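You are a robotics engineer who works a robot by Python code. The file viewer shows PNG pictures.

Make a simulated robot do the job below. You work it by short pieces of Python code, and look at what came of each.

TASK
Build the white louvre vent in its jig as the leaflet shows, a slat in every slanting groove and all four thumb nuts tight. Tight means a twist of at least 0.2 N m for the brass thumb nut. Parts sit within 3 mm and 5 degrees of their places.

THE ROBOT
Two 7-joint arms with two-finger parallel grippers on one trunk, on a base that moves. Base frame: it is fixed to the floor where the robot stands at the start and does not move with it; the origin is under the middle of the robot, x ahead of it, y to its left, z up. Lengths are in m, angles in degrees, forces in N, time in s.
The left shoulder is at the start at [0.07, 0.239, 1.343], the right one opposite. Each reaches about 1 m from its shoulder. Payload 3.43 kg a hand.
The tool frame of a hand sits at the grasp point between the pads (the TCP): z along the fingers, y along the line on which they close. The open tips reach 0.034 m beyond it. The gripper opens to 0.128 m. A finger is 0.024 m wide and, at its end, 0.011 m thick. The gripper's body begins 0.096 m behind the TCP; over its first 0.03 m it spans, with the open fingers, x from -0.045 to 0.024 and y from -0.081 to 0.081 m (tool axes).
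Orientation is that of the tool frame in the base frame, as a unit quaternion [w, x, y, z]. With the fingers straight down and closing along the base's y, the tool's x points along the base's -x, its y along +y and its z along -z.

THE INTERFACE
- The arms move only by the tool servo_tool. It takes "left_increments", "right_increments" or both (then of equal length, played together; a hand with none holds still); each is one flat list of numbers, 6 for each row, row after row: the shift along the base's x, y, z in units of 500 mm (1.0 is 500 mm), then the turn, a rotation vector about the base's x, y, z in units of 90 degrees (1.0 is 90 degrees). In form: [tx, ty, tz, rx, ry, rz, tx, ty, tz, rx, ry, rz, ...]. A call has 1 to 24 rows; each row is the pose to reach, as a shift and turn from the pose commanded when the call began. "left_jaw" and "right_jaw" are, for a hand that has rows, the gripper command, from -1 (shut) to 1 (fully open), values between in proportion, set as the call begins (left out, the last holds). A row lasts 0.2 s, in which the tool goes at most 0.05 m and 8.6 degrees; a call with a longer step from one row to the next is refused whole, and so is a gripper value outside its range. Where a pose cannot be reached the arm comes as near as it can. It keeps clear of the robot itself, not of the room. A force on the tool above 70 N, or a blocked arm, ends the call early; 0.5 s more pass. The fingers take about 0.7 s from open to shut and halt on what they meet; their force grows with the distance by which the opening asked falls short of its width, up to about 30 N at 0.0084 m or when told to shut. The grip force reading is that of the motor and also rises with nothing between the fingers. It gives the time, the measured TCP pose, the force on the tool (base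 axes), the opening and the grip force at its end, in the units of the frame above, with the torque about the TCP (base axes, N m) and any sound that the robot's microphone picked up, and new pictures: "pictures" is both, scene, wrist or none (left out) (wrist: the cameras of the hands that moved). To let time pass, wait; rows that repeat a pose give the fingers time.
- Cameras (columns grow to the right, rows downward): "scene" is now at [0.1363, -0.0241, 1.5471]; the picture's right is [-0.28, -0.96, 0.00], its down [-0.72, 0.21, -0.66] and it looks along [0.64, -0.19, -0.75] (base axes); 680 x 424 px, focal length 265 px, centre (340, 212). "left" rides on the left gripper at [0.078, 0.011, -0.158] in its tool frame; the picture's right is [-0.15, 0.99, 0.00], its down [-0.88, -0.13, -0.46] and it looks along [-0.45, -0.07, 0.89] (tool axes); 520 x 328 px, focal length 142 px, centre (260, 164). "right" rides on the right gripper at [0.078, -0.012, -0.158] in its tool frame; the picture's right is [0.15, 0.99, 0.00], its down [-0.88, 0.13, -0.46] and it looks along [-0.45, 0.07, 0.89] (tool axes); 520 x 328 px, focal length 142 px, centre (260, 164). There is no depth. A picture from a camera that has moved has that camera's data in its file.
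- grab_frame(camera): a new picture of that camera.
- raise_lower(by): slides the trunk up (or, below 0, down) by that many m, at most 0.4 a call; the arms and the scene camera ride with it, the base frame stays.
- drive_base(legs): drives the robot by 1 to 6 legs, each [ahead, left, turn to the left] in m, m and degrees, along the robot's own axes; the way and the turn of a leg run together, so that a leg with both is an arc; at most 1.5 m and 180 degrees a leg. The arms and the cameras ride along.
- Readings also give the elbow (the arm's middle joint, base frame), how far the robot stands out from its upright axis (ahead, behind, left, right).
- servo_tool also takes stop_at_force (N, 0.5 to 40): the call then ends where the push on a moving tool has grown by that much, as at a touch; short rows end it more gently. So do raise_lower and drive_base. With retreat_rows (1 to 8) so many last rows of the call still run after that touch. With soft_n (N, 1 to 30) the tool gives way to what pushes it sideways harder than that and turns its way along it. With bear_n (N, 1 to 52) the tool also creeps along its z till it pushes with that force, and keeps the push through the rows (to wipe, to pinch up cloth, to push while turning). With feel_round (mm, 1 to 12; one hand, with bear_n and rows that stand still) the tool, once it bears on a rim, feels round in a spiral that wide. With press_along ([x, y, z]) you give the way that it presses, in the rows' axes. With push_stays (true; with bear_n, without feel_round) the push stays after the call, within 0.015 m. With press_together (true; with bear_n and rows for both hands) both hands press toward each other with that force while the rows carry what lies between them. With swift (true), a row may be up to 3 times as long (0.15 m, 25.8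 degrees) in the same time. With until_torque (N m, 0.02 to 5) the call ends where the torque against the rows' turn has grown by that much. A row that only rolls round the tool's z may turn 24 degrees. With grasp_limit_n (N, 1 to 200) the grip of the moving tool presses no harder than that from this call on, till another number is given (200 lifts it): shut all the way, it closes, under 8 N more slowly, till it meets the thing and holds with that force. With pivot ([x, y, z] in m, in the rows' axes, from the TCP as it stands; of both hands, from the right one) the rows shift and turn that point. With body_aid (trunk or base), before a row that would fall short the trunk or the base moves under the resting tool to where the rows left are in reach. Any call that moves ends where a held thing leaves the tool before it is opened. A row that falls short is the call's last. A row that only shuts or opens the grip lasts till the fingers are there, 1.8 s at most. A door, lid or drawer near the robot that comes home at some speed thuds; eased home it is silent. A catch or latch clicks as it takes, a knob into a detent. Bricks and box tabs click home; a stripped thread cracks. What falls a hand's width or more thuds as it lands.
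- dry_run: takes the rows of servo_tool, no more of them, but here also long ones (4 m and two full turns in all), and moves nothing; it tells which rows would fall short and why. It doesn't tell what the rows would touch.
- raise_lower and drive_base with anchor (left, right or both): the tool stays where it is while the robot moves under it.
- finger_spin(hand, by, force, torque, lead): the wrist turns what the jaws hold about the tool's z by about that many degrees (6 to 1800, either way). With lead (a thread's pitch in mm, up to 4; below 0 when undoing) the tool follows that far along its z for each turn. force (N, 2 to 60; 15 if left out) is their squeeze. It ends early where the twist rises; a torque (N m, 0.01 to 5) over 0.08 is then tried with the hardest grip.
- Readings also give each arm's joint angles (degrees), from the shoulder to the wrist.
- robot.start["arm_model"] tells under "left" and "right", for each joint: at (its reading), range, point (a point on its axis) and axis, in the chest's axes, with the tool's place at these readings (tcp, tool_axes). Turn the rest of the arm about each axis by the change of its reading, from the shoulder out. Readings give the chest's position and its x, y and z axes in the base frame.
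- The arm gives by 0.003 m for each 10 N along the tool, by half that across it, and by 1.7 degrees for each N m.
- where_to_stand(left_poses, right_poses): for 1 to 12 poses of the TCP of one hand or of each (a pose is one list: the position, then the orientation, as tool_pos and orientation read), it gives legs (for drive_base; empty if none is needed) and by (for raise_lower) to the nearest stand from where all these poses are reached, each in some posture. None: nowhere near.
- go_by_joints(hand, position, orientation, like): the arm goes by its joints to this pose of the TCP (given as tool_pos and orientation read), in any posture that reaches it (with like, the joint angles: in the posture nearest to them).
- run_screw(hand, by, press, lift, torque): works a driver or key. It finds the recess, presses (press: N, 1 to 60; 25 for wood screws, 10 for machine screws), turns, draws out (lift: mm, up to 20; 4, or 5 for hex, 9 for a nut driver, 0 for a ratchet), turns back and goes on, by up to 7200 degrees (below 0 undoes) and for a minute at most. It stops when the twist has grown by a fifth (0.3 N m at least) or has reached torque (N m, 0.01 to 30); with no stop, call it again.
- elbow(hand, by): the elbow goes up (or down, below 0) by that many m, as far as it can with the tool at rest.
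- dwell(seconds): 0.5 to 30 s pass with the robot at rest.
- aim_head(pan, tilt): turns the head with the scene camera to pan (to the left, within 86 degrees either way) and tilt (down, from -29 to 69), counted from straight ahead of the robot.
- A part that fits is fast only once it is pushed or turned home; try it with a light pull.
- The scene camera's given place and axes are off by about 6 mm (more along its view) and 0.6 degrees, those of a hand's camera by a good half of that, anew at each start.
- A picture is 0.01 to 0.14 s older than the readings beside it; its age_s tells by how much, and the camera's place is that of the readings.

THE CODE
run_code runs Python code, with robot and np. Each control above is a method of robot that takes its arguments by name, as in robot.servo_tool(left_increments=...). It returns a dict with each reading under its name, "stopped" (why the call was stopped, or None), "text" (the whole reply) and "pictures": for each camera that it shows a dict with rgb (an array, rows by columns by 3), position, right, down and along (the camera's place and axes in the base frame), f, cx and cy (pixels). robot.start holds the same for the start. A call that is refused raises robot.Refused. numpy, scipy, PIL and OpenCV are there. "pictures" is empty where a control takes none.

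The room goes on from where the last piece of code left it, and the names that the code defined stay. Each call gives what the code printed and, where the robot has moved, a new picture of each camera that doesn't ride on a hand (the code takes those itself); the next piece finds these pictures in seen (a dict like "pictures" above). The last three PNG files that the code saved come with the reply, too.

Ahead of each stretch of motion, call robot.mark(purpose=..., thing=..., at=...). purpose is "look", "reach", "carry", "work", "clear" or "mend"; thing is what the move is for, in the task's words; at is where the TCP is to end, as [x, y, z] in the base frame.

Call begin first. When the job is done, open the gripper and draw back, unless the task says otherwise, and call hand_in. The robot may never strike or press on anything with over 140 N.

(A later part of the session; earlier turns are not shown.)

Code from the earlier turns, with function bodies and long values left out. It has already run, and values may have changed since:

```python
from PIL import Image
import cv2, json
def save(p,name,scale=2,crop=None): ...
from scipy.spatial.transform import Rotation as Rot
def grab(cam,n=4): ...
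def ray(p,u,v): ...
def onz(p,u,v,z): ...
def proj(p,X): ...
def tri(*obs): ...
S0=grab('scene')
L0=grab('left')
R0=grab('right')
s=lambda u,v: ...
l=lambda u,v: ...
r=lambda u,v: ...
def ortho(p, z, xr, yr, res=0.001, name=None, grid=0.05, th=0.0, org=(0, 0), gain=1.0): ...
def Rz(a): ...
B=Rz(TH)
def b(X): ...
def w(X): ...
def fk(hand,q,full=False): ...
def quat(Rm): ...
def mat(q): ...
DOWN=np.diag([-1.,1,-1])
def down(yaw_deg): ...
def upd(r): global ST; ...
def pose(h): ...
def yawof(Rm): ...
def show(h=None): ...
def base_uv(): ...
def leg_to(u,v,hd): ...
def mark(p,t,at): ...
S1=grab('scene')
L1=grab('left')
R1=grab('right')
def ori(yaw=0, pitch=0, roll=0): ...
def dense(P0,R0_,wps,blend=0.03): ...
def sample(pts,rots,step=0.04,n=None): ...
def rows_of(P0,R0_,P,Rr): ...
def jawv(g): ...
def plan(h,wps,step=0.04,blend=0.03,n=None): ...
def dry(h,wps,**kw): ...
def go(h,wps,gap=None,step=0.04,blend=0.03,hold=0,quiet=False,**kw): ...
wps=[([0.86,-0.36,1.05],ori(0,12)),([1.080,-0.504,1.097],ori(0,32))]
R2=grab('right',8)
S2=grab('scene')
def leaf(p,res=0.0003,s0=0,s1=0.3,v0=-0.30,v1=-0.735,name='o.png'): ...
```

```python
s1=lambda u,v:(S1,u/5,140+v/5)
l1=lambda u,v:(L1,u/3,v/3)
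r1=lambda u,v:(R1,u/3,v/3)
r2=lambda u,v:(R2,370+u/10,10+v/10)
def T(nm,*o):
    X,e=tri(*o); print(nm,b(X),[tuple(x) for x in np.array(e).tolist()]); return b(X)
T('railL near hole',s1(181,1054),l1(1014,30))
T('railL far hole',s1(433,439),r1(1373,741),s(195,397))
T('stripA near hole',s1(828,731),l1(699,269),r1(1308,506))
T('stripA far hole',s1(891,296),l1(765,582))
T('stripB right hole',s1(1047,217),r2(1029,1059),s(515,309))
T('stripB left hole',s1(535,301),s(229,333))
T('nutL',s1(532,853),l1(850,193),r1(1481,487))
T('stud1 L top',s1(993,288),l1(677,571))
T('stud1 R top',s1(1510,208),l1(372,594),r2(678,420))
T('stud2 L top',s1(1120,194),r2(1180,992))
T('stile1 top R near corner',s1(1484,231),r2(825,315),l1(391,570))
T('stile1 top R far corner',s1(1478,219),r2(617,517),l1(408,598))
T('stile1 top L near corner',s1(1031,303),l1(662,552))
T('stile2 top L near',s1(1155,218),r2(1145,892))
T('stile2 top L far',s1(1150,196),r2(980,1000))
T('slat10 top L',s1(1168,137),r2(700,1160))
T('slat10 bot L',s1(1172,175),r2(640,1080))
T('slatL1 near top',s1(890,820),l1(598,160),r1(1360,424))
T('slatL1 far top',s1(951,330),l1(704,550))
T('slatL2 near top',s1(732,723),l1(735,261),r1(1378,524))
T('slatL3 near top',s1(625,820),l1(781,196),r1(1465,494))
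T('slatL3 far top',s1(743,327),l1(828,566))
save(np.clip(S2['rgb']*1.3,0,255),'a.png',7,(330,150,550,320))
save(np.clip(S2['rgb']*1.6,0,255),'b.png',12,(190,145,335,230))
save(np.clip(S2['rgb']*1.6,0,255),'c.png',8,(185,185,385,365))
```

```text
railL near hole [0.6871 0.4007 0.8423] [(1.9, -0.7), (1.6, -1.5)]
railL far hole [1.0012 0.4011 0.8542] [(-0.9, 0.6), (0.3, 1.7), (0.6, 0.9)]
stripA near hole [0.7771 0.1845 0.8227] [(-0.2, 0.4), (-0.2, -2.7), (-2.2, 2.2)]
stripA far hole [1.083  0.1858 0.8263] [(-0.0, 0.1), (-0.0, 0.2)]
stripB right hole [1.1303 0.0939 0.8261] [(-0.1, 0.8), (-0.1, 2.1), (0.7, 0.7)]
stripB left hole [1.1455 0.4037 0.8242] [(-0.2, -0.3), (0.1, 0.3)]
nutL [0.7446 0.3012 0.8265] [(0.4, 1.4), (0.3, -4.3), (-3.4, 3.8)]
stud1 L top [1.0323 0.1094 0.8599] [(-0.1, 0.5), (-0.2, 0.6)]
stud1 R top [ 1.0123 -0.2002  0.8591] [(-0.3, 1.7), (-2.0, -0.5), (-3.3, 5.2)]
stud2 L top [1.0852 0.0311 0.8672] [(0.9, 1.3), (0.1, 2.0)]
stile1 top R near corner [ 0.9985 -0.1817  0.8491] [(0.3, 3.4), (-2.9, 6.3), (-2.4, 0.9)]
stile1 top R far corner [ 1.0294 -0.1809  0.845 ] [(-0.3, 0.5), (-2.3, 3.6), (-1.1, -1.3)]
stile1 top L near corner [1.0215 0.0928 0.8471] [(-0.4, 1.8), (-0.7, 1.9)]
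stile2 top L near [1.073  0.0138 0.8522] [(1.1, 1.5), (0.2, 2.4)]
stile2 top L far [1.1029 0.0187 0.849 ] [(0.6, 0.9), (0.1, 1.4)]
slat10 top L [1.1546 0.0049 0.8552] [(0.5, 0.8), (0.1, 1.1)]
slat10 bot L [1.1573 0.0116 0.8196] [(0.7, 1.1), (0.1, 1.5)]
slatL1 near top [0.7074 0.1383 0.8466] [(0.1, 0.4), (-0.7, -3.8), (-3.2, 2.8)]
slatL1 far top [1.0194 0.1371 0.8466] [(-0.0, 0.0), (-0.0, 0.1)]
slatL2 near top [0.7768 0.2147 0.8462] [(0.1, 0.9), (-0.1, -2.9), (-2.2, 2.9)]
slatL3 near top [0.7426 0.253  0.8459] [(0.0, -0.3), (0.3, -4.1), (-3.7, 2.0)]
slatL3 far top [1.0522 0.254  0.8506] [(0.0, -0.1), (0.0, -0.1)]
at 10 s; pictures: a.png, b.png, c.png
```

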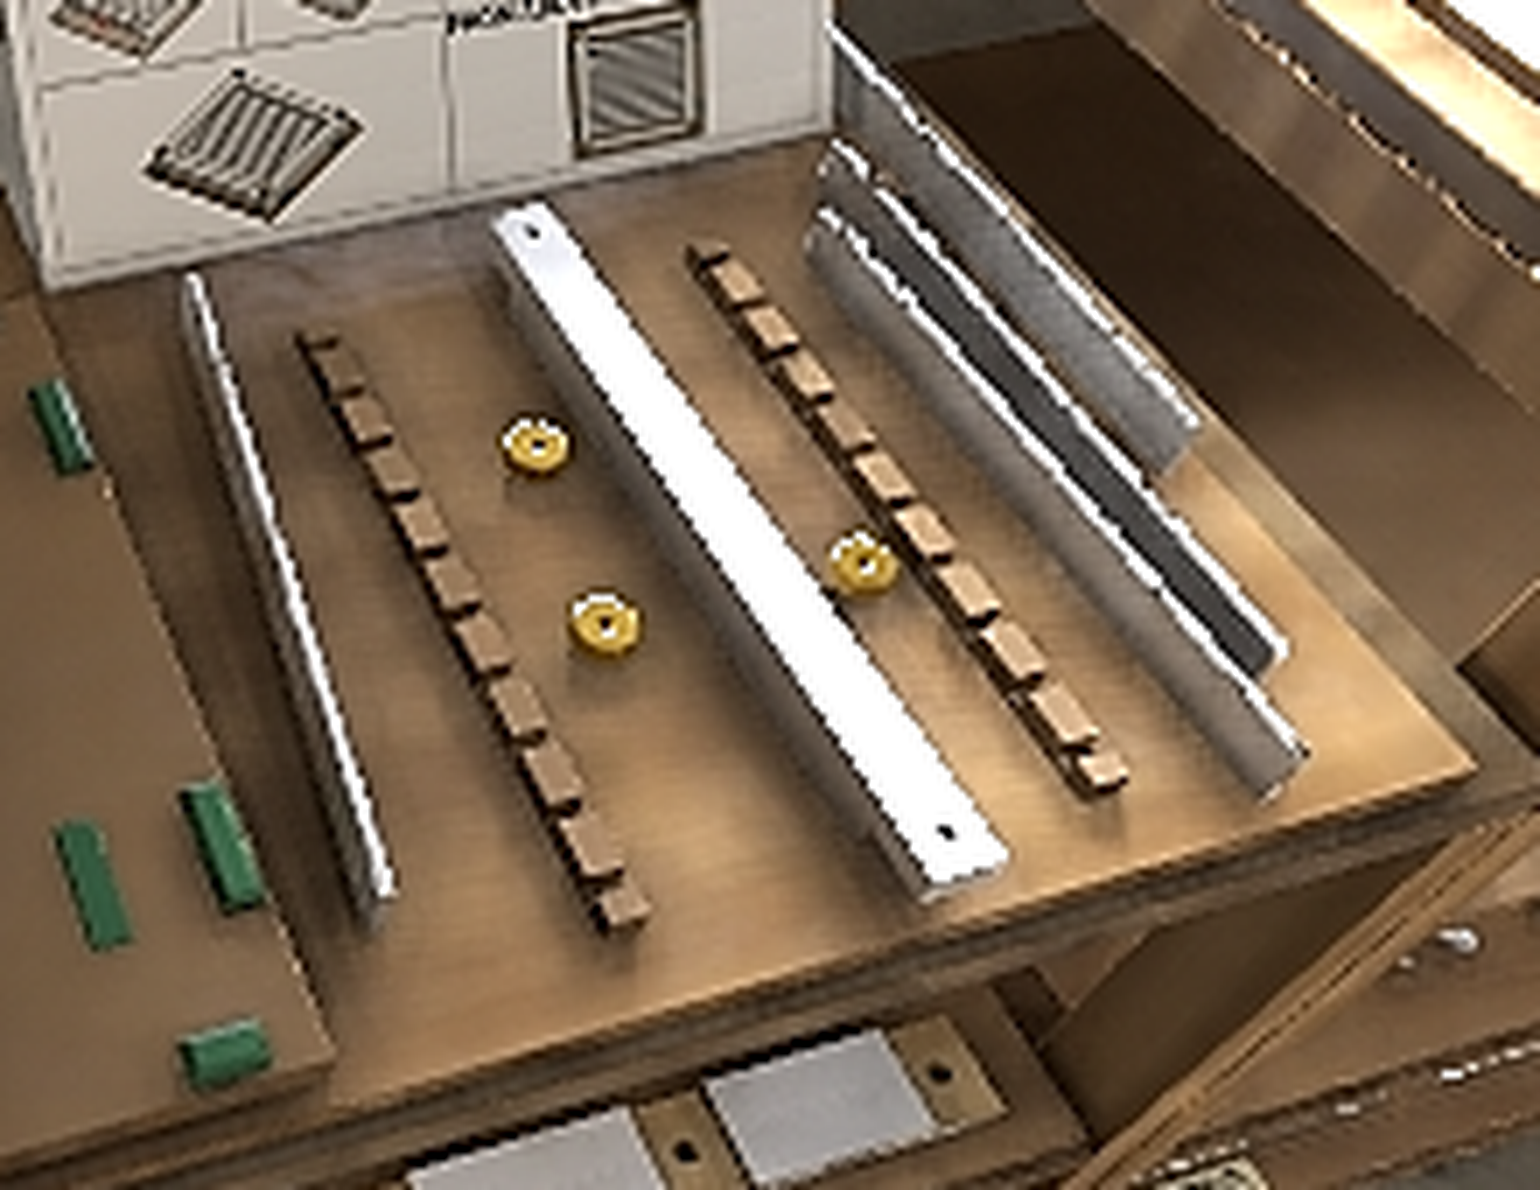

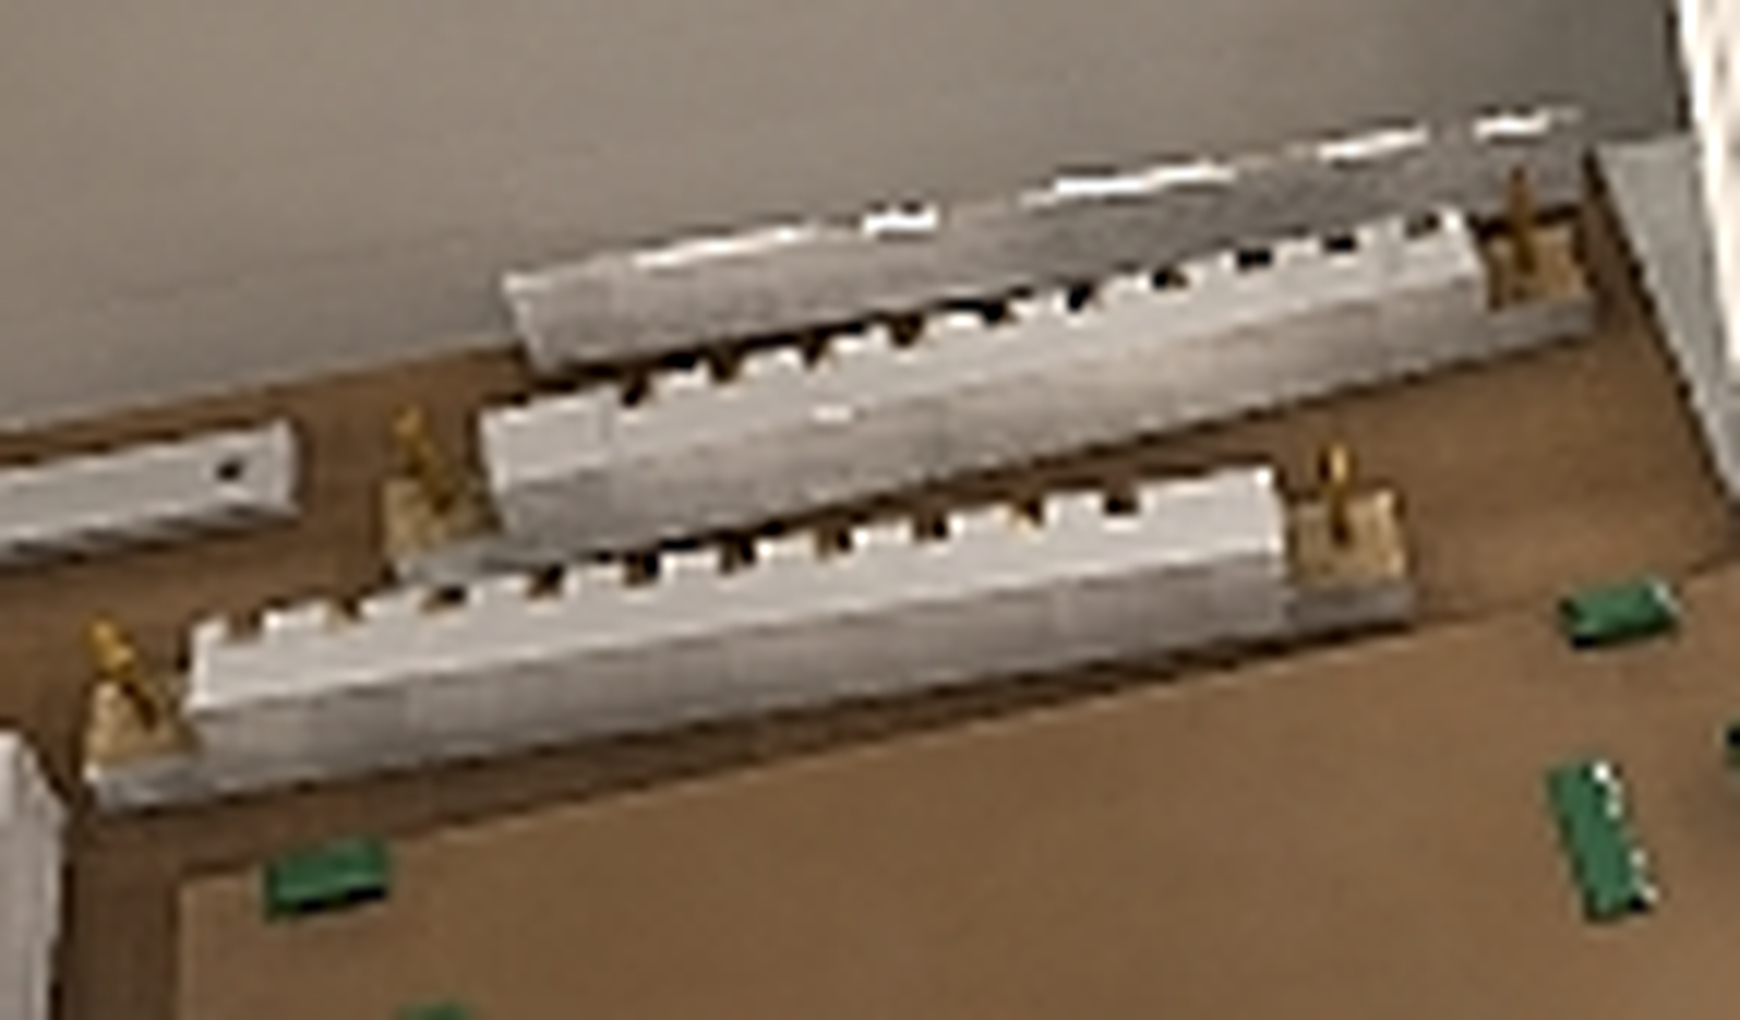

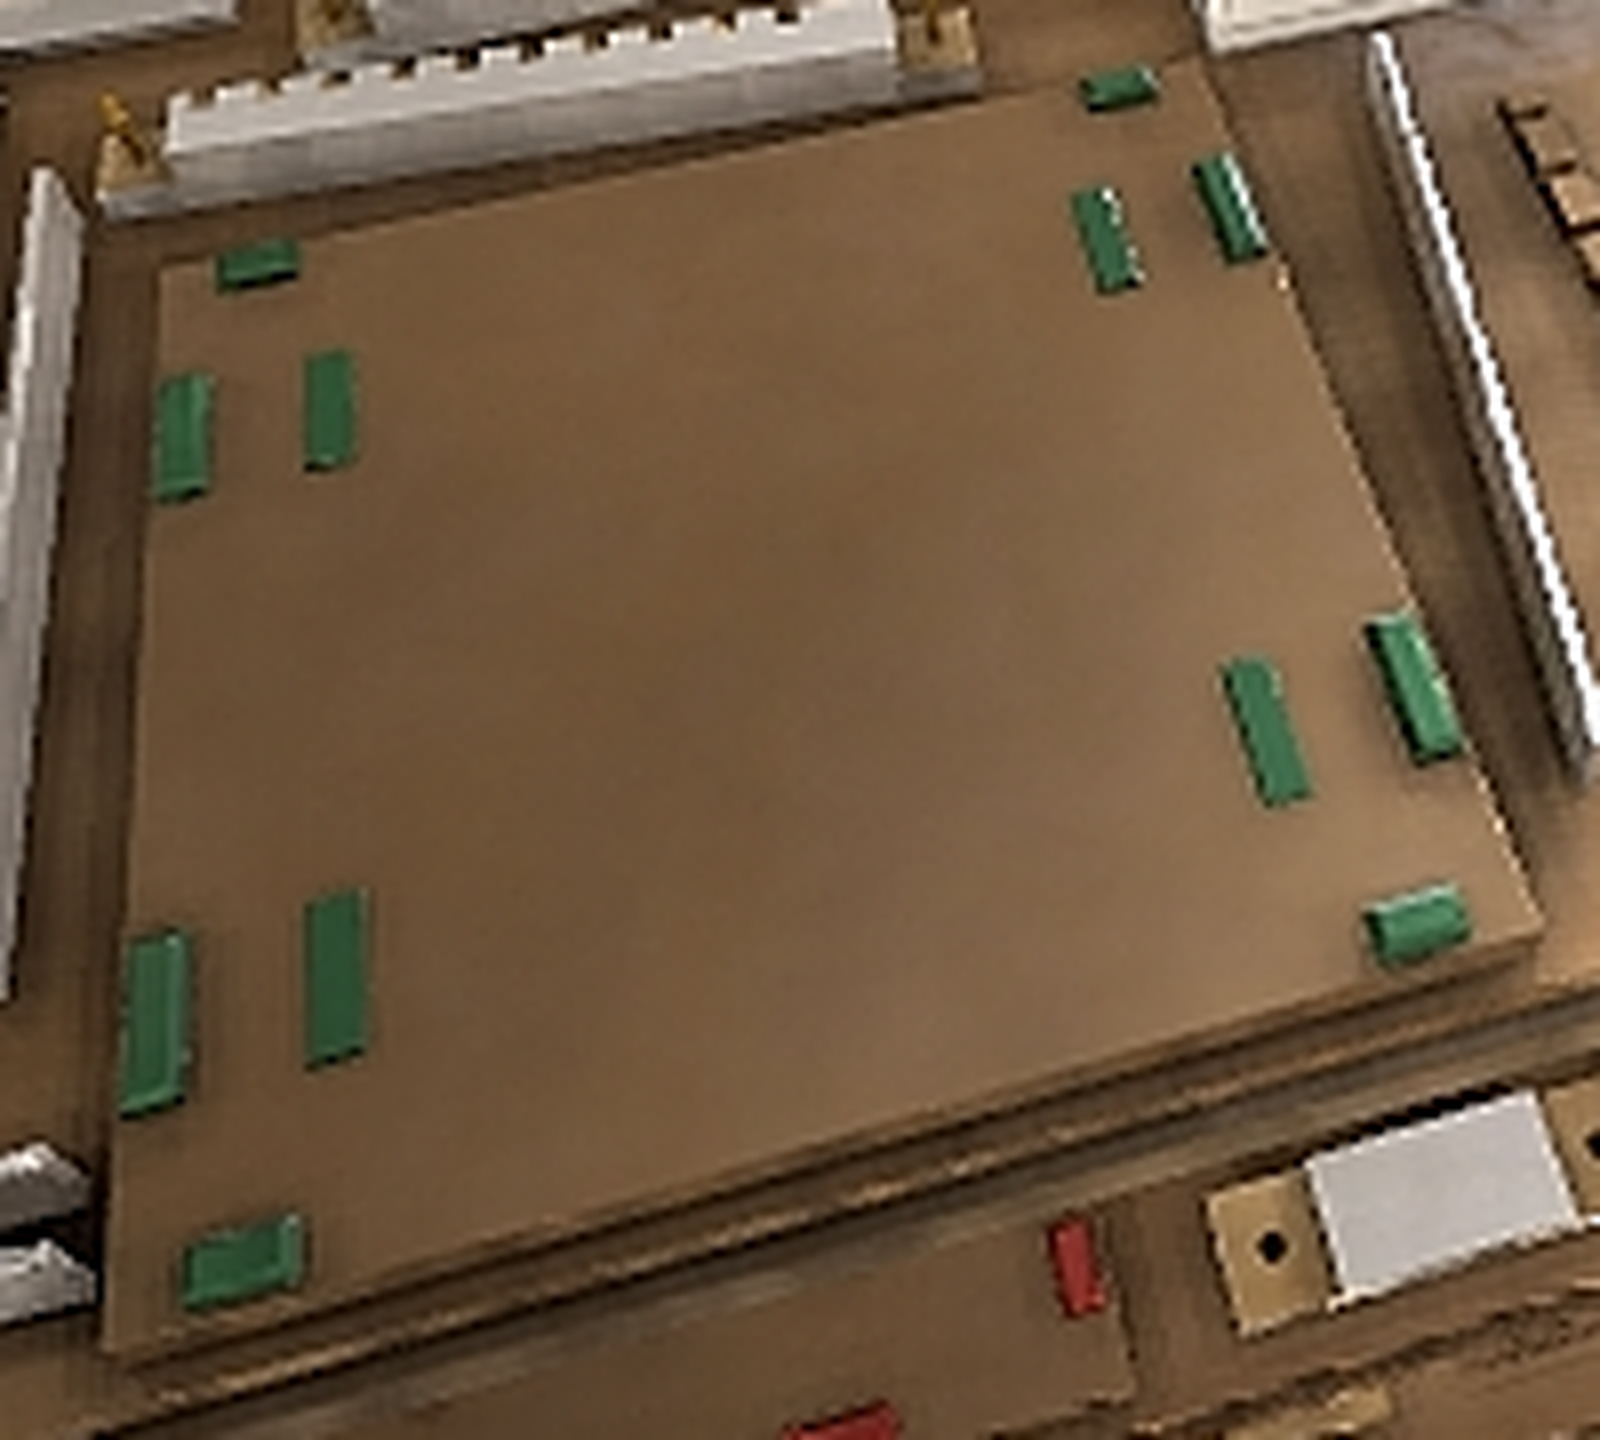

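```python
from scipy.ndimage import map_coordinates, gaussian_filter
from scipy.optimize import least_squares
def gray(p): return np.asarray(p['rgb'],float).mean(2)
def edge_pts(g,a,c,half=4,n=40,sign=0):
    a=np.array(a,float);c=np.array(c,float);t=(c-a)/np.linalg.norm(c-a);nn=np.array([-t[1],t[0]]);out=[]
    s_=np.arange(-half,half+0.01,0.1)
    for f in np.linspace(0,1,n):
        m=a+f*(c-a); pr=0
        for dt in (-1.5,-0.75,0,0.75,1.5):
            q=m+dt*t+s_[:,None]*nn; pr=pr+map_coordinates(g,[q[:,1]-0.5,q[:,0]-0.5],order=3,mode='nearest')
        d=np.gradient(pr); d=np.abs(d) if sign==0 else d*sign
        i=np.argmax(d); out.append(m+s_[i]*nn)
    return np.array(out),t,nn
def bow(p,a,c,**k):
    P,t,nn=edge_pts(gaussian_filter(gray(p),0.6),a,c,**k); x=(P-P[0])@t; y=(P-P[0])@nn
    co=np.polyfit(x,y,1); print(np.round(y-np.polyval(co,x),1))
bow(R2,(386,16),(369.5,180),n=20)
bow(R2,(133,3),(113.5,150),n=20)
bow(L1,(348,3),(335,153),n=20,half=3)
bow(R1,(55,3),(124,186),n=20,half=3)
bow(S2,(25,356),(82,228),n=20,half=3)
bow(S2,(200,354),(374,303),n=20,half=2)
bow(S0,(224,420),(227,350),n=20,half=2)
```

```text
[ 0.2 -0.  -0.1 -0.1 -0.1 -0.  -0.   0.   0.2  0.2  0.1  0.1 -0.2 -0.1 -0.2 -0.1 -0.   0.   0.1  0.1]
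[ 1.3 -0.6 -0.6 -0.4 -0.5 -0.3 -0.2 -0.2 -0.1 -0.   2.6 -0.1 -0.1 -0.1 -0.  -0.  -0.3 -0.3 -0.1 -0.1]
[ 0.2 -0.1  0.   0.1 -0.1  0.   0.  -0.1  0.1  0.  -0.1  0.1  0.  -0.1  0.1 -0.1 -0.1  0.2 -0.   0. ]
[ 0.1  0.   0.1 -0.1 -0.   0.1 -0.1 -0.1 -0.1  0.1  0.1 -0.1 -0.1  0.1  0.1  0.  -0.1 -0.1  0.1  0.1]
[-0.  -0.1 -0.  -0.   0.   0.1  0.1  0.  -0.   0.1  0.  -0.  -0.   0.  -0.  -0.   0.1 -0.  -0.  -0.1]
[-1.4 -1.1  0.8  0.7  0.7 -1.7  0.7  0.7  0.6  0.7 -1.7  0.7  0.7  0.6  0.6  0.7 -1.7  0.6  0.5 -1.9]
[ 0.2  0.2  0.1  0.   0.3  0.4  0.3 -0.3 -0.3 -0.4 -0.5 -0.4 -0.5 -0.4 -0.1 -0.1  0.3  0.3  0.2  0.7]
at 10 s; pictures: none, as the robot has not moved
```

```python
from scipy import ndimage as ndi
PICS={'S0':(S0,'scene'),'L0':(L0,'left'),'R0':(R0,'right'),'S1':(S1,'scene'),'L1':(L1,'left'),'R1':(R1,'right'),'R2':(R2,'right'),'S2':(S2,'scene')}
def greens(p):
    a=np.asarray(p['rgb'],float); g=(a[...,1]-a[...,0])/(a.sum(2)+20)
    m=(g>0.03)&(a[...,1]>a[...,2]*1.12)
    lab,n=ndi.label(m); out=[]
    for i in range(1,n+1):
        mm=lab==i
        if mm.sum()<8: continue
        md=ndi.binary_dilation(mm,iterations=2); gr=a[...,1]-a[...,0]
        ring=md&~ndi.binary_dilation(mm,iterations=1); bg=np.median(gr[ring]); fg=np.median(gr[mm])
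        wt=np.clip((gr-bg)/(fg-bg),0,1)*ndi.binary_dilation(mm,iterations=1)
        c=ndi.center_of_mass(wt); out.append((c[1]+0.5,c[0]+0.5,mm.sum()))
    return np.array(out)
def hole(p,u,v,rad=2.5):
    g=gray(p); 
    for it in range(4):
        Y,X=np.mgrid[int(v)-6:int(v)+7,int(u)-6:int(u)+7]; Yc=np.clip(Y,0,g.shape[0]-1);Xc=np.clip(X,0,g.shape[1]-1)
        G=g[Yc,Xc]; rr=np.hypot(X+0.5-u,Y+0.5-v); bg=np.median(G[(rr>rad)&(rr<rad+1.2)])
        wt=np.clip(bg-G,0,None)*(rr<=rad); wt=np.clip(wt-0.2*wt.max(),0,None)
        if wt.sum()==0: return u,v
        u=(wt*(X+0.5)).sum()/wt.sum(); v=(wt*(Y+0.5)).sum()/wt.sum()
    return u,v
G0={}
k8=lambda u,v:b(onz(S2,185+u/8,185+v/8,0.828))
for nm,uv in dict(eFL=(258,264),eFR=(1120,88),eNL=(243,1262),eNR=(1417,924),oFL=(185,436),oFR=(1228,208),oNL=(157,1020),oNR=(1414,686),iFL=(331,409),iFR=(1107,240),iNL=(337,976),iNR=(1265,730)).items(): G0[nm]=k8(*uv)
OBS=[]
for pn,(p,cam) in PICS.items():
    gs=greens(p)
    for nm,X in G0.items():
        if len(gs)==0: continue
        if (w(X)-p['position'])@p['along']<0.02: continue
        uv=proj(p,w(X)); d=np.hypot(*(gs[:,:2]-uv).T); i=d.argmin()
        if d[i]<6: OBS.append([pn,nm,gs[i,0],gs[i,1]]); print(pn,nm,np.round(gs[i],1),np.round(gs[i,:2]-uv,1))
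```

```text
S0 eFL [287.2 180.5  22. ] [-0.1 -0.5]
S0 eNL [291.8 255.9  42. ] [-0.6 -0.2]
S0 eNR [392.3 241.1  35. ] [ 0.1 -0.4]
S0 oFL [281.7 194.1  42. ] [-0.4 -0.4]
S0 oFR [376.9 183.1  20. ] [ 0.1 -0. ]
S0 oNL [283.3 238.4  50. ] [-0.5 -0.1]
S0 oNR [392.9 223.1  50. ] [ 0.1 -0.4]
S0 iFL [294.6 193.3  34. ] [-0.2 -0.1]
S0 iNL [298.2 236.5  46. ] [-0.4 -0.2]
S0 iNR [379.1 225.4  44. ] [-0.1 -0.3]
L0 eFR [111.1 210.3  10. ] [-1.  -0.4]
L0 eNL [153.1 128.6  28. ] [-0.7 -0.4]
L0 eNR [ 57.9 132.3  31. ] [-0.7 -0.1]
L0 oFR [ 96.3 197.1  32. ] [-1.7 -1.1]
L0 oNL [167.4 148.5  47. ] [-0.9 -0.7]
L0 oNR [ 63.8 152.7  78. ] [-1.9  0. ]
L0 iFR [108.8 196.8  18. ] [ 0.2 -0.5]
L0 iNL [154.6 148.9  38. ] [-0.1 -0.5]
L0 iNR [ 78.6 151.5  41. ] [-0.2 -0.4]
R0 eNL [293.8 159.6  39. ] [ 2.  -2.1]
R0 eNR [186.7 134.1  50. ] [-0.7 -2.3]
R0 oNL [292.8 180.1  56. ] [ 1.8 -1.7]
R0 oNR [177.7 151.6  39. ] [-0.9 -4.9]
R0 iNL [279.1 176.7  45. ] [ 1.5 -1.7]
S1 eFL [217.3 217.5  41. ] [0.1 0.1]
S1 eNL [215.1 342.5 114. ] [-0.3  0.3]
S1 eNR [362.7 300.   84. ] [0.3 0. ]
S1 oFL [207.9 239.   89. ] [-0.2  0. ]
S1 oFR [338.7 210.5  52. ] [0.1 0. ]
S1 oNL [204.4 312.4 164. ] [-0.2  0.5]
S1 oNR [362.1 270.3 117. ] [0.2 0.1]
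S1 iFL [226.2 235.6  80. ] [-0.2  0. ]
S1 iFR [323.3 214.5  56. ] [-0.2  0. ]
S1 iNL [227.  306.8 149. ] [-0.1  0.4]
S1 iNR [343.5 275.7 111. ] [ 0.2 -0. ]
L1 eFR [101.2 181.9  32. ] [-1.9 -0.2]
L1 oFL [205.4 142.1 109. ] [-1.5 -0.4]
L1 oFR [ 75.9 161.2  99. ] [-2.6 -0.4]
L1 oNL [171.2  40.8 270. ] [-2.2 -0.2]
L1 oNR [  7.9  78.9 219. ] [0.6 4.6]
L1 iFL [188.2 144.2  80. ] [-0.9 -0.1]
L1 iFR [ 93.  158.5  70. ] [-0.3  0.1]
L1 iNL [149.   45.8 214. ] [-0.7  0.9]
L1 iNR [ 26.8  70.5 179. ] [-0.2  1.2]
R1 eNR [261.6  47.6  18. ] [ 1.  -1.7]
R1 oFL [378.9 202.  111. ] [ 5.4 -2.2]
R1 oFR [234.8 185.5  83. ] [ 0.6 -2.3]
R1 oNR [241.2  90.4 279. ] [-0.2 -5.7]
R1 iFR [254.2 187.6  87. ] [ 1.  -1.6]
R1 iNR [268.2  94.6 247. ] [ 0.3 -5.1]
code11:13: RuntimeWarning: divide by zero encountered in divide
  wt=np.clip((gr-bg)/(fg-bg),0,1)*ndi.binary_dilation(mm,iterations=1)
code11:13: RuntimeWarning: invalid value encountered in divide
  wt=np.clip((gr-bg)/(fg-bg),0,1)*ndi.binary_dilation(mm,iterations=1)
S2 eFL [217.3 218.   39. ] [ 0. -0.]
S2 eFR [324.9 196.   28. ] [-0.1  0.1]
S2 eNL [215.2 343.1 115. ] [-0.2  0.3]
S2 eNR [362.4 300.6  80. ] [0.2 0.1]
S2 oFL [207.9 239.7  90. ] [-0.3  0.2]
S2 oFR [338.6 211.   51. ] [ 0.1 -0. ]
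S2 oNL [204.5 313.  164. ] [-0.1  0.6]
S2 oNR [362.1 270.8 117. ] [0.3 0.1]
S2 iFL [226.2 236.2  78. ] [-0.2  0.1]
S2 iFR [323.1 214.9  57. ] [-0.3 -0.1]
S2 iNL [227.1 307.3 140. ] [-0.1  0.3]
S2 iNR [343.4 276.4 109. ] [0.3 0.1]
at 10 s; pictures: none, as the robot has not moved
```

```python
OBS=[o for o in OBS if (o[0],o[1]) not in [('S0','oFR'),('R0','oNR'),('L1','oNR'),('R1','eNR'),('R1','oFL'),('L0','eFR')]]
def nm_of(p): return [k for k,v in PICS.items() if v[0] is p][0]
def addpt(nm,*obs,refine=True,rad=2.2):
    for p,u,v in obs:
        if refine: u,v=hole(p,u,v,rad)
        OBS.append([nm_of(p),nm,u,v])
    if nm not in G0: G0[nm]=b(tri(*obs)[0])
s2=lambda u,v:(S2,330+u/7,150+v/7)
s2b=lambda u,v:(S2,190+u/12,145+v/12)
addpt('rLn',s1(181,1054),l1(1014,30),l(767,444),s(125,673),r(1127,604))
addpt('rLf',s1(433,439),r1(1373,741),s(195,397))
addpt('sAn',s1(828,731),l1(699,269),r1(1308,506),s(420,565))
addpt('sAf',s1(891,296),l1(765,582),s(431,345))
addpt('sBr',s1(1047,217),r2(1029,1059),s(515,309),s2b(230,468))
addpt('sBl',s1(535,301),s(229,333))
addpt('nL',s1(532,853),l1(850,193),r1(1481,487),s(275,606),rad=2)
addpt('rRn',s2(946,831),r1(198,13),s(1279,590),r(234,329))
addpt('rRf',s2(533,232),l1(34,561),s(1121,345),r(326,613))
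addpt('n1',s2(605,623),r1(436,320),s(1140,505),r(360,466),rad=1.8)
addpt('n2',s2(538,443),r1(443,453),s(1116,434),r(361,537),rad=1.8)
addpt('n3',s2(864,563),r1(239,290),s(1257,491),r(236,440),rad=1.8)
addpt('st1R',s2b(1337,452),l1(372,594),r2(678,418),refine=False)
addpt('st1L',s2b(103,628),l1(677,571),refine=False)
addpt('st2L',s2b(408,413),r2(1183,992),refine=False)
addpt('s1c1',s2b(1281,540),r2(825,315),l1(391,570),refine=False)
addpt('s1c2',s2b(1272,466),r2(617,517),l1(408,598),refine=False)
addpt('s2c1',s2b(497,484),r2(1145,892),refine=False)
addpt('s2c2',s2b(480,418),r2(980,1000),refine=False)
addpt('lfBL',s2(50,291),(R2,1160/3,42/3),l1(294,561),s(900,356),refine=False)
addpt('lfTL',(S2,321.5,92.7),(R2,1107/3,549/3),l(182,893),s(889,52),refine=False)
addpt('lfTR',(S2,448.5,77.5),(R2,338/3,454/3),refine=False)
def camcorr(p,c):
    A=np.stack([p['right'],p['down'],p['along']],1); U,_,Vt=np.linalg.svd(A); A=U@Vt
    A2=A@Rot.from_rotvec(c[3:6]).as_matrix(); q=dict(p)
    q.update(position=np.array(p['position'])+A@c[:3],right=A2[:,0],down=A2[:,1],along=A2[:,2],f=p['f']*(1+(c[6] if len(c)>6 else 0))); return q
CAL={c:np.zeros(7) for c in ('scene','left','right')}
def BA(sf=0.0005,verbose=True):
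    names=sorted({o[1] for o in OBS}); pn=list(PICS); cams=list(CAL)
    x0=np.concatenate([CAL[c] for c in cams]+[np.zeros(6*len(pn))]+[G0[n] for n in names])
    idx={k:[i for i,o in enumerate(OBS) if o[0]==k] for k in pn}; pi=np.array([names.index(o[1]) for o in OBS]); UV=np.array([o[2:4] for o in OBS],float)
    def f(x,raw=False):
        C=x[:21].reshape(3,7); D=x[21:21+6*len(pn)].reshape(-1,6); X=w(x[21+6*len(pn):].reshape(-1,3)); res=np.zeros((len(OBS),2))
        for j,k in enumerate(pn):
            if not idx[k]: continue
            p,cam=PICS[k]; q=camcorr(p,C[cams.index(cam)]+np.append(D[j],0)); res[idx[k]]=proj(q,X[pi[idx[k]]])-UV[idx[k]]
        if raw: return res
        e=res/0.3; nr=np.linalg.norm(e,axis=1,keepdims=True); e=e/np.sqrt(np.sqrt(1+(nr/2)**2))
        sg=np.array([[.006,.006,.009,.01,.01,.01,sf],[.004,.004,.005,.007,.007,.007,sf],[.004,.004,.005,.007,.007,.007,sf]])
        return np.concatenate([e.ravel(),(C/sg).ravel(),(D/np.array([.0005]*3+[.0012]*3)).ravel()])
    so=least_squares(f,x0,x_scale=0.001); x=so.x; cov=np.linalg.inv(so.jac.T@so.jac); sd=np.sqrt(np.diag(cov))
    for i,c in enumerate(cams):
        CAL[c]=x[7*i:7*i+7]; print(c,np.round(CAL[c][:3]*1000,1),np.round(np.degrees(CAL[c][3:6]),2),round(CAL[c][6],4),'sd',np.round(sd[7*i:7*i+3]*1000,1),np.round(np.degrees(sd[7*i+3:7*i+6]),2))
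    X=x[21+6*len(pn):].reshape(-1,3); res=f(x,True); print('cost',so.cost,'rms',np.sqrt((res**2).mean()),'median',np.median(np.abs(res)))
    for n,P,s_ in zip(names,X,sd[21+6*len(pn):].reshape(-1,3)):
        G0[n]=P
        if verbose: print(n,P,np.round(s_*1000,1))
    print([(o[0],o[1],np.round(e,1).tolist()) for o,e in zip(OBS,res) if np.hypot(*e)>0.9])
    global DP; DP=dict(zip(pn,x[21:21+6*len(pn)].reshape(-1,6)))
    print({k:(np.round(v[:3]*1000,1).tolist(),np.round(np.degrees(v[3:]),2).tolist()) for k,v in DP.items()})
BA(0.02,False); BA()
```

```text
scene [ 2.1 -0.1 -2.5] [-0.29  0.08 -0.2 ] 0.0006 sd [2.8 2.5 3.4] [0.17 0.15 0.17]
left [ 1.1 -4.9 -3.4] [-0.18  0.13  0.06] -0.0054 sd [2.9 2.5 3.1] [0.2  0.19 0.15]
right [-1.7  1.4  5.3] [ 0.11 -0.28  0.21] 0.0016 sd [2.5 2.1 2.8] [0.23 0.15 0.13]
cost 65.61161034336958 rms 0.446858131594571 median 0.07609910162462086
[('R1', 'nL', [0.3, 5.2]), ('R0', 'rRf', [-2.6, -3.3])]
{'S0': ([0.1, 0.1, 0.0], [-0.04, 0.01, 0.0]), 'L0': ([-0.0, 0.1, 0.0], [-0.03, 0.01, -0.02]), 'R0': ([-0.1, 0.0, 0.0], [-0.0, 0.0, -0.02]), 'S1': ([0.0, -0.0, -0.0], [0.02, -0.0, 0.01]), 'L1': ([0.0, -0.2, -0.1], [0.02, -0.01, 0.02]), 'R1': ([0.1, -0.0, -0.1], [-0.01, 0.01, 0.05]), 'R2': ([-0.0, 0.0, 0.1], [0.01, -0.02, -0.02]), 'S2': ([-0.1, -0.1, 0.0], [0.01, -0.0, -0.01])}
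scene [ 2.3 -0.1 -2. ] [-0.3   0.08 -0.2 ] 0.0 sd [2.7 2.4 1.9] [0.15 0.14 0.17]
left [ 1.2 -5.4 -4.8] [-0.21  0.08  0.04] -0.0 sd [2.8 2.4 2.5] [0.19 0.17 0.15]
right [-1.9  1.3  6.1] [ 0.12 -0.28  0.21] 0.0 sd [2.5 2.1 2. ] [0.21 0.14 0.13]
cost 65.98215220601519 rms 0.4472202826242037 median 0.07013602184822787
eFL [0.9616 0.0628 0.8271] [5.6 3.3 5.6]
eFR [ 0.9611 -0.2653  0.8306] [2.6 3.  2.6]
eNL [0.6033 0.0613 0.8274] [2.5 2.8 2.6]
eNR [ 0.6054 -0.268   0.8273] [2.3 2.7 2.6]
iFL [0.8863 0.0378 0.826 ] [2.6 2.9 2.7]
iFR [ 0.8877 -0.2417  0.8271] [2.5 2.8 2.4]
iNL [0.6763 0.0371 0.8257] [2.4 2.8 2.5]
iNR [ 0.6777 -0.2427  0.8263] [2.3 2.7 2.4]
lfBL [ 0.9866 -0.3116  0.8148] [2.5 2.8 2.5]
lfTL [ 1.1371 -0.3094  1.075 ] [2.5 2.7 2.4]
lfTR [ 1.1346 -0.7277  1.076 ] [8.2 8.1 5.4]
n1 [ 0.7347 -0.4746  0.8211] [2.5 3.  3. ]
n2 [ 0.8296 -0.4891  0.8212] [3.1 3.4 3.7]
n3 [ 0.7332 -0.5916  0.8219] [2.6 3.2 3. ]
nL [0.7455 0.3046 0.8189] [2.7 3.  2.9]
oFL [0.8869 0.0863 0.8275] [2.6 2.9 2.8]
oFR [ 0.8865 -0.2897  0.8309] [2.5 2.8 2.4]
oNL [0.6758 0.0857 0.8276] [2.5 2.8 2.5]
oNR [ 0.6776 -0.2917  0.8306] [2.3 2.7 2.5]
rLf [1.0096 0.4086 0.8393] [3.3 3.5 3.5]
rLn [0.6817 0.404  0.8381] [2.7 3.1 2.9]
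rRf [ 0.9348 -0.5319  0.8417] [2.6 3.  2.6]
rRn [ 0.607  -0.539   0.8407] [2.4 2.8 2.7]
s1c1 [ 0.9989 -0.1836  0.841 ] [2.5 2.8 2.6]
s1c2 [ 1.0312 -0.1844  0.8416] [2.5 2.9 2.6]
s2c1 [1.0807 0.0168 0.8407] [2.7 3.1 3.2]
s2c2 [1.1117 0.0214 0.8393] [2.8 3.1 3.3]
sAf [1.0861 0.187  0.817 ] [3.4 3.1 3.7]
sAn [0.777  0.1855 0.8147] [2.6 3.  2.7]
sBl [1.141  0.4038 0.8168] [6.5 4.8 5.6]
sBr [1.1379 0.0957 0.8148] [2.9 3.1 3.5]
st1L [1.0318 0.1091 0.855 ] [3.1 3.  3.4]
st1R [ 1.013  -0.2023  0.854 ] [2.4 2.8 2.6]
st2L [1.0934 0.0339 0.858 ] [2.7 3.1 3.2]
[('R1', 'nL', [0.3, 5.2]), ('R0', 'rRf', [-2.5, -3.3])]
{'S0': ([0.1, 0.1, 0.0], [-0.03, 0.01, 0.0]), 'L0': ([-0.0, 0.1, -0.0], [-0.02, -0.0, -0.02]), 'R0': ([-0.0, 0.1, 0.1], [-0.0, 0.01, -0.02]), 'S1': ([0.0, -0.0, -0.0], [0.02, -0.0, 0.01]), 'L1': ([0.1, -0.2, -0.0], [0.02, 0.01, 0.02]), 'R1': ([0.1, -0.0, -0.1], [-0.01, 0.01, 0.05]), 'R2': ([-0.1, -0.0, 0.1], [0.01, -0.02, -0.03]), 'S2': ([-0.1, -0.1, -0.0], [0.01, -0.0, -0.01])}
at 10 s; pictures: none, as the robot has not moved
```

```python
OBS=[o for o in OBS if (o[0],o[1]) not in [('R1','nL'),('R0','rRf')]]
def C(k): p,cam=PICS[k]; return camcorr(p,CAL[cam]+np.append(DP.get(k,np.zeros(6)),0))
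save(np.clip(S2['rgb']*1.8,0,255),'a.png',4,(0,0,400,260))
save(np.clip(L1['rgb']*1.3,0,255),'b.png',9,(0,170,170,328))
save(np.clip(R2['rgb']*1.5,0,255),'c.png',4,(180,60,520,328))
```

```text
at 10 s; pictures: a.png, b.png, c.png
```

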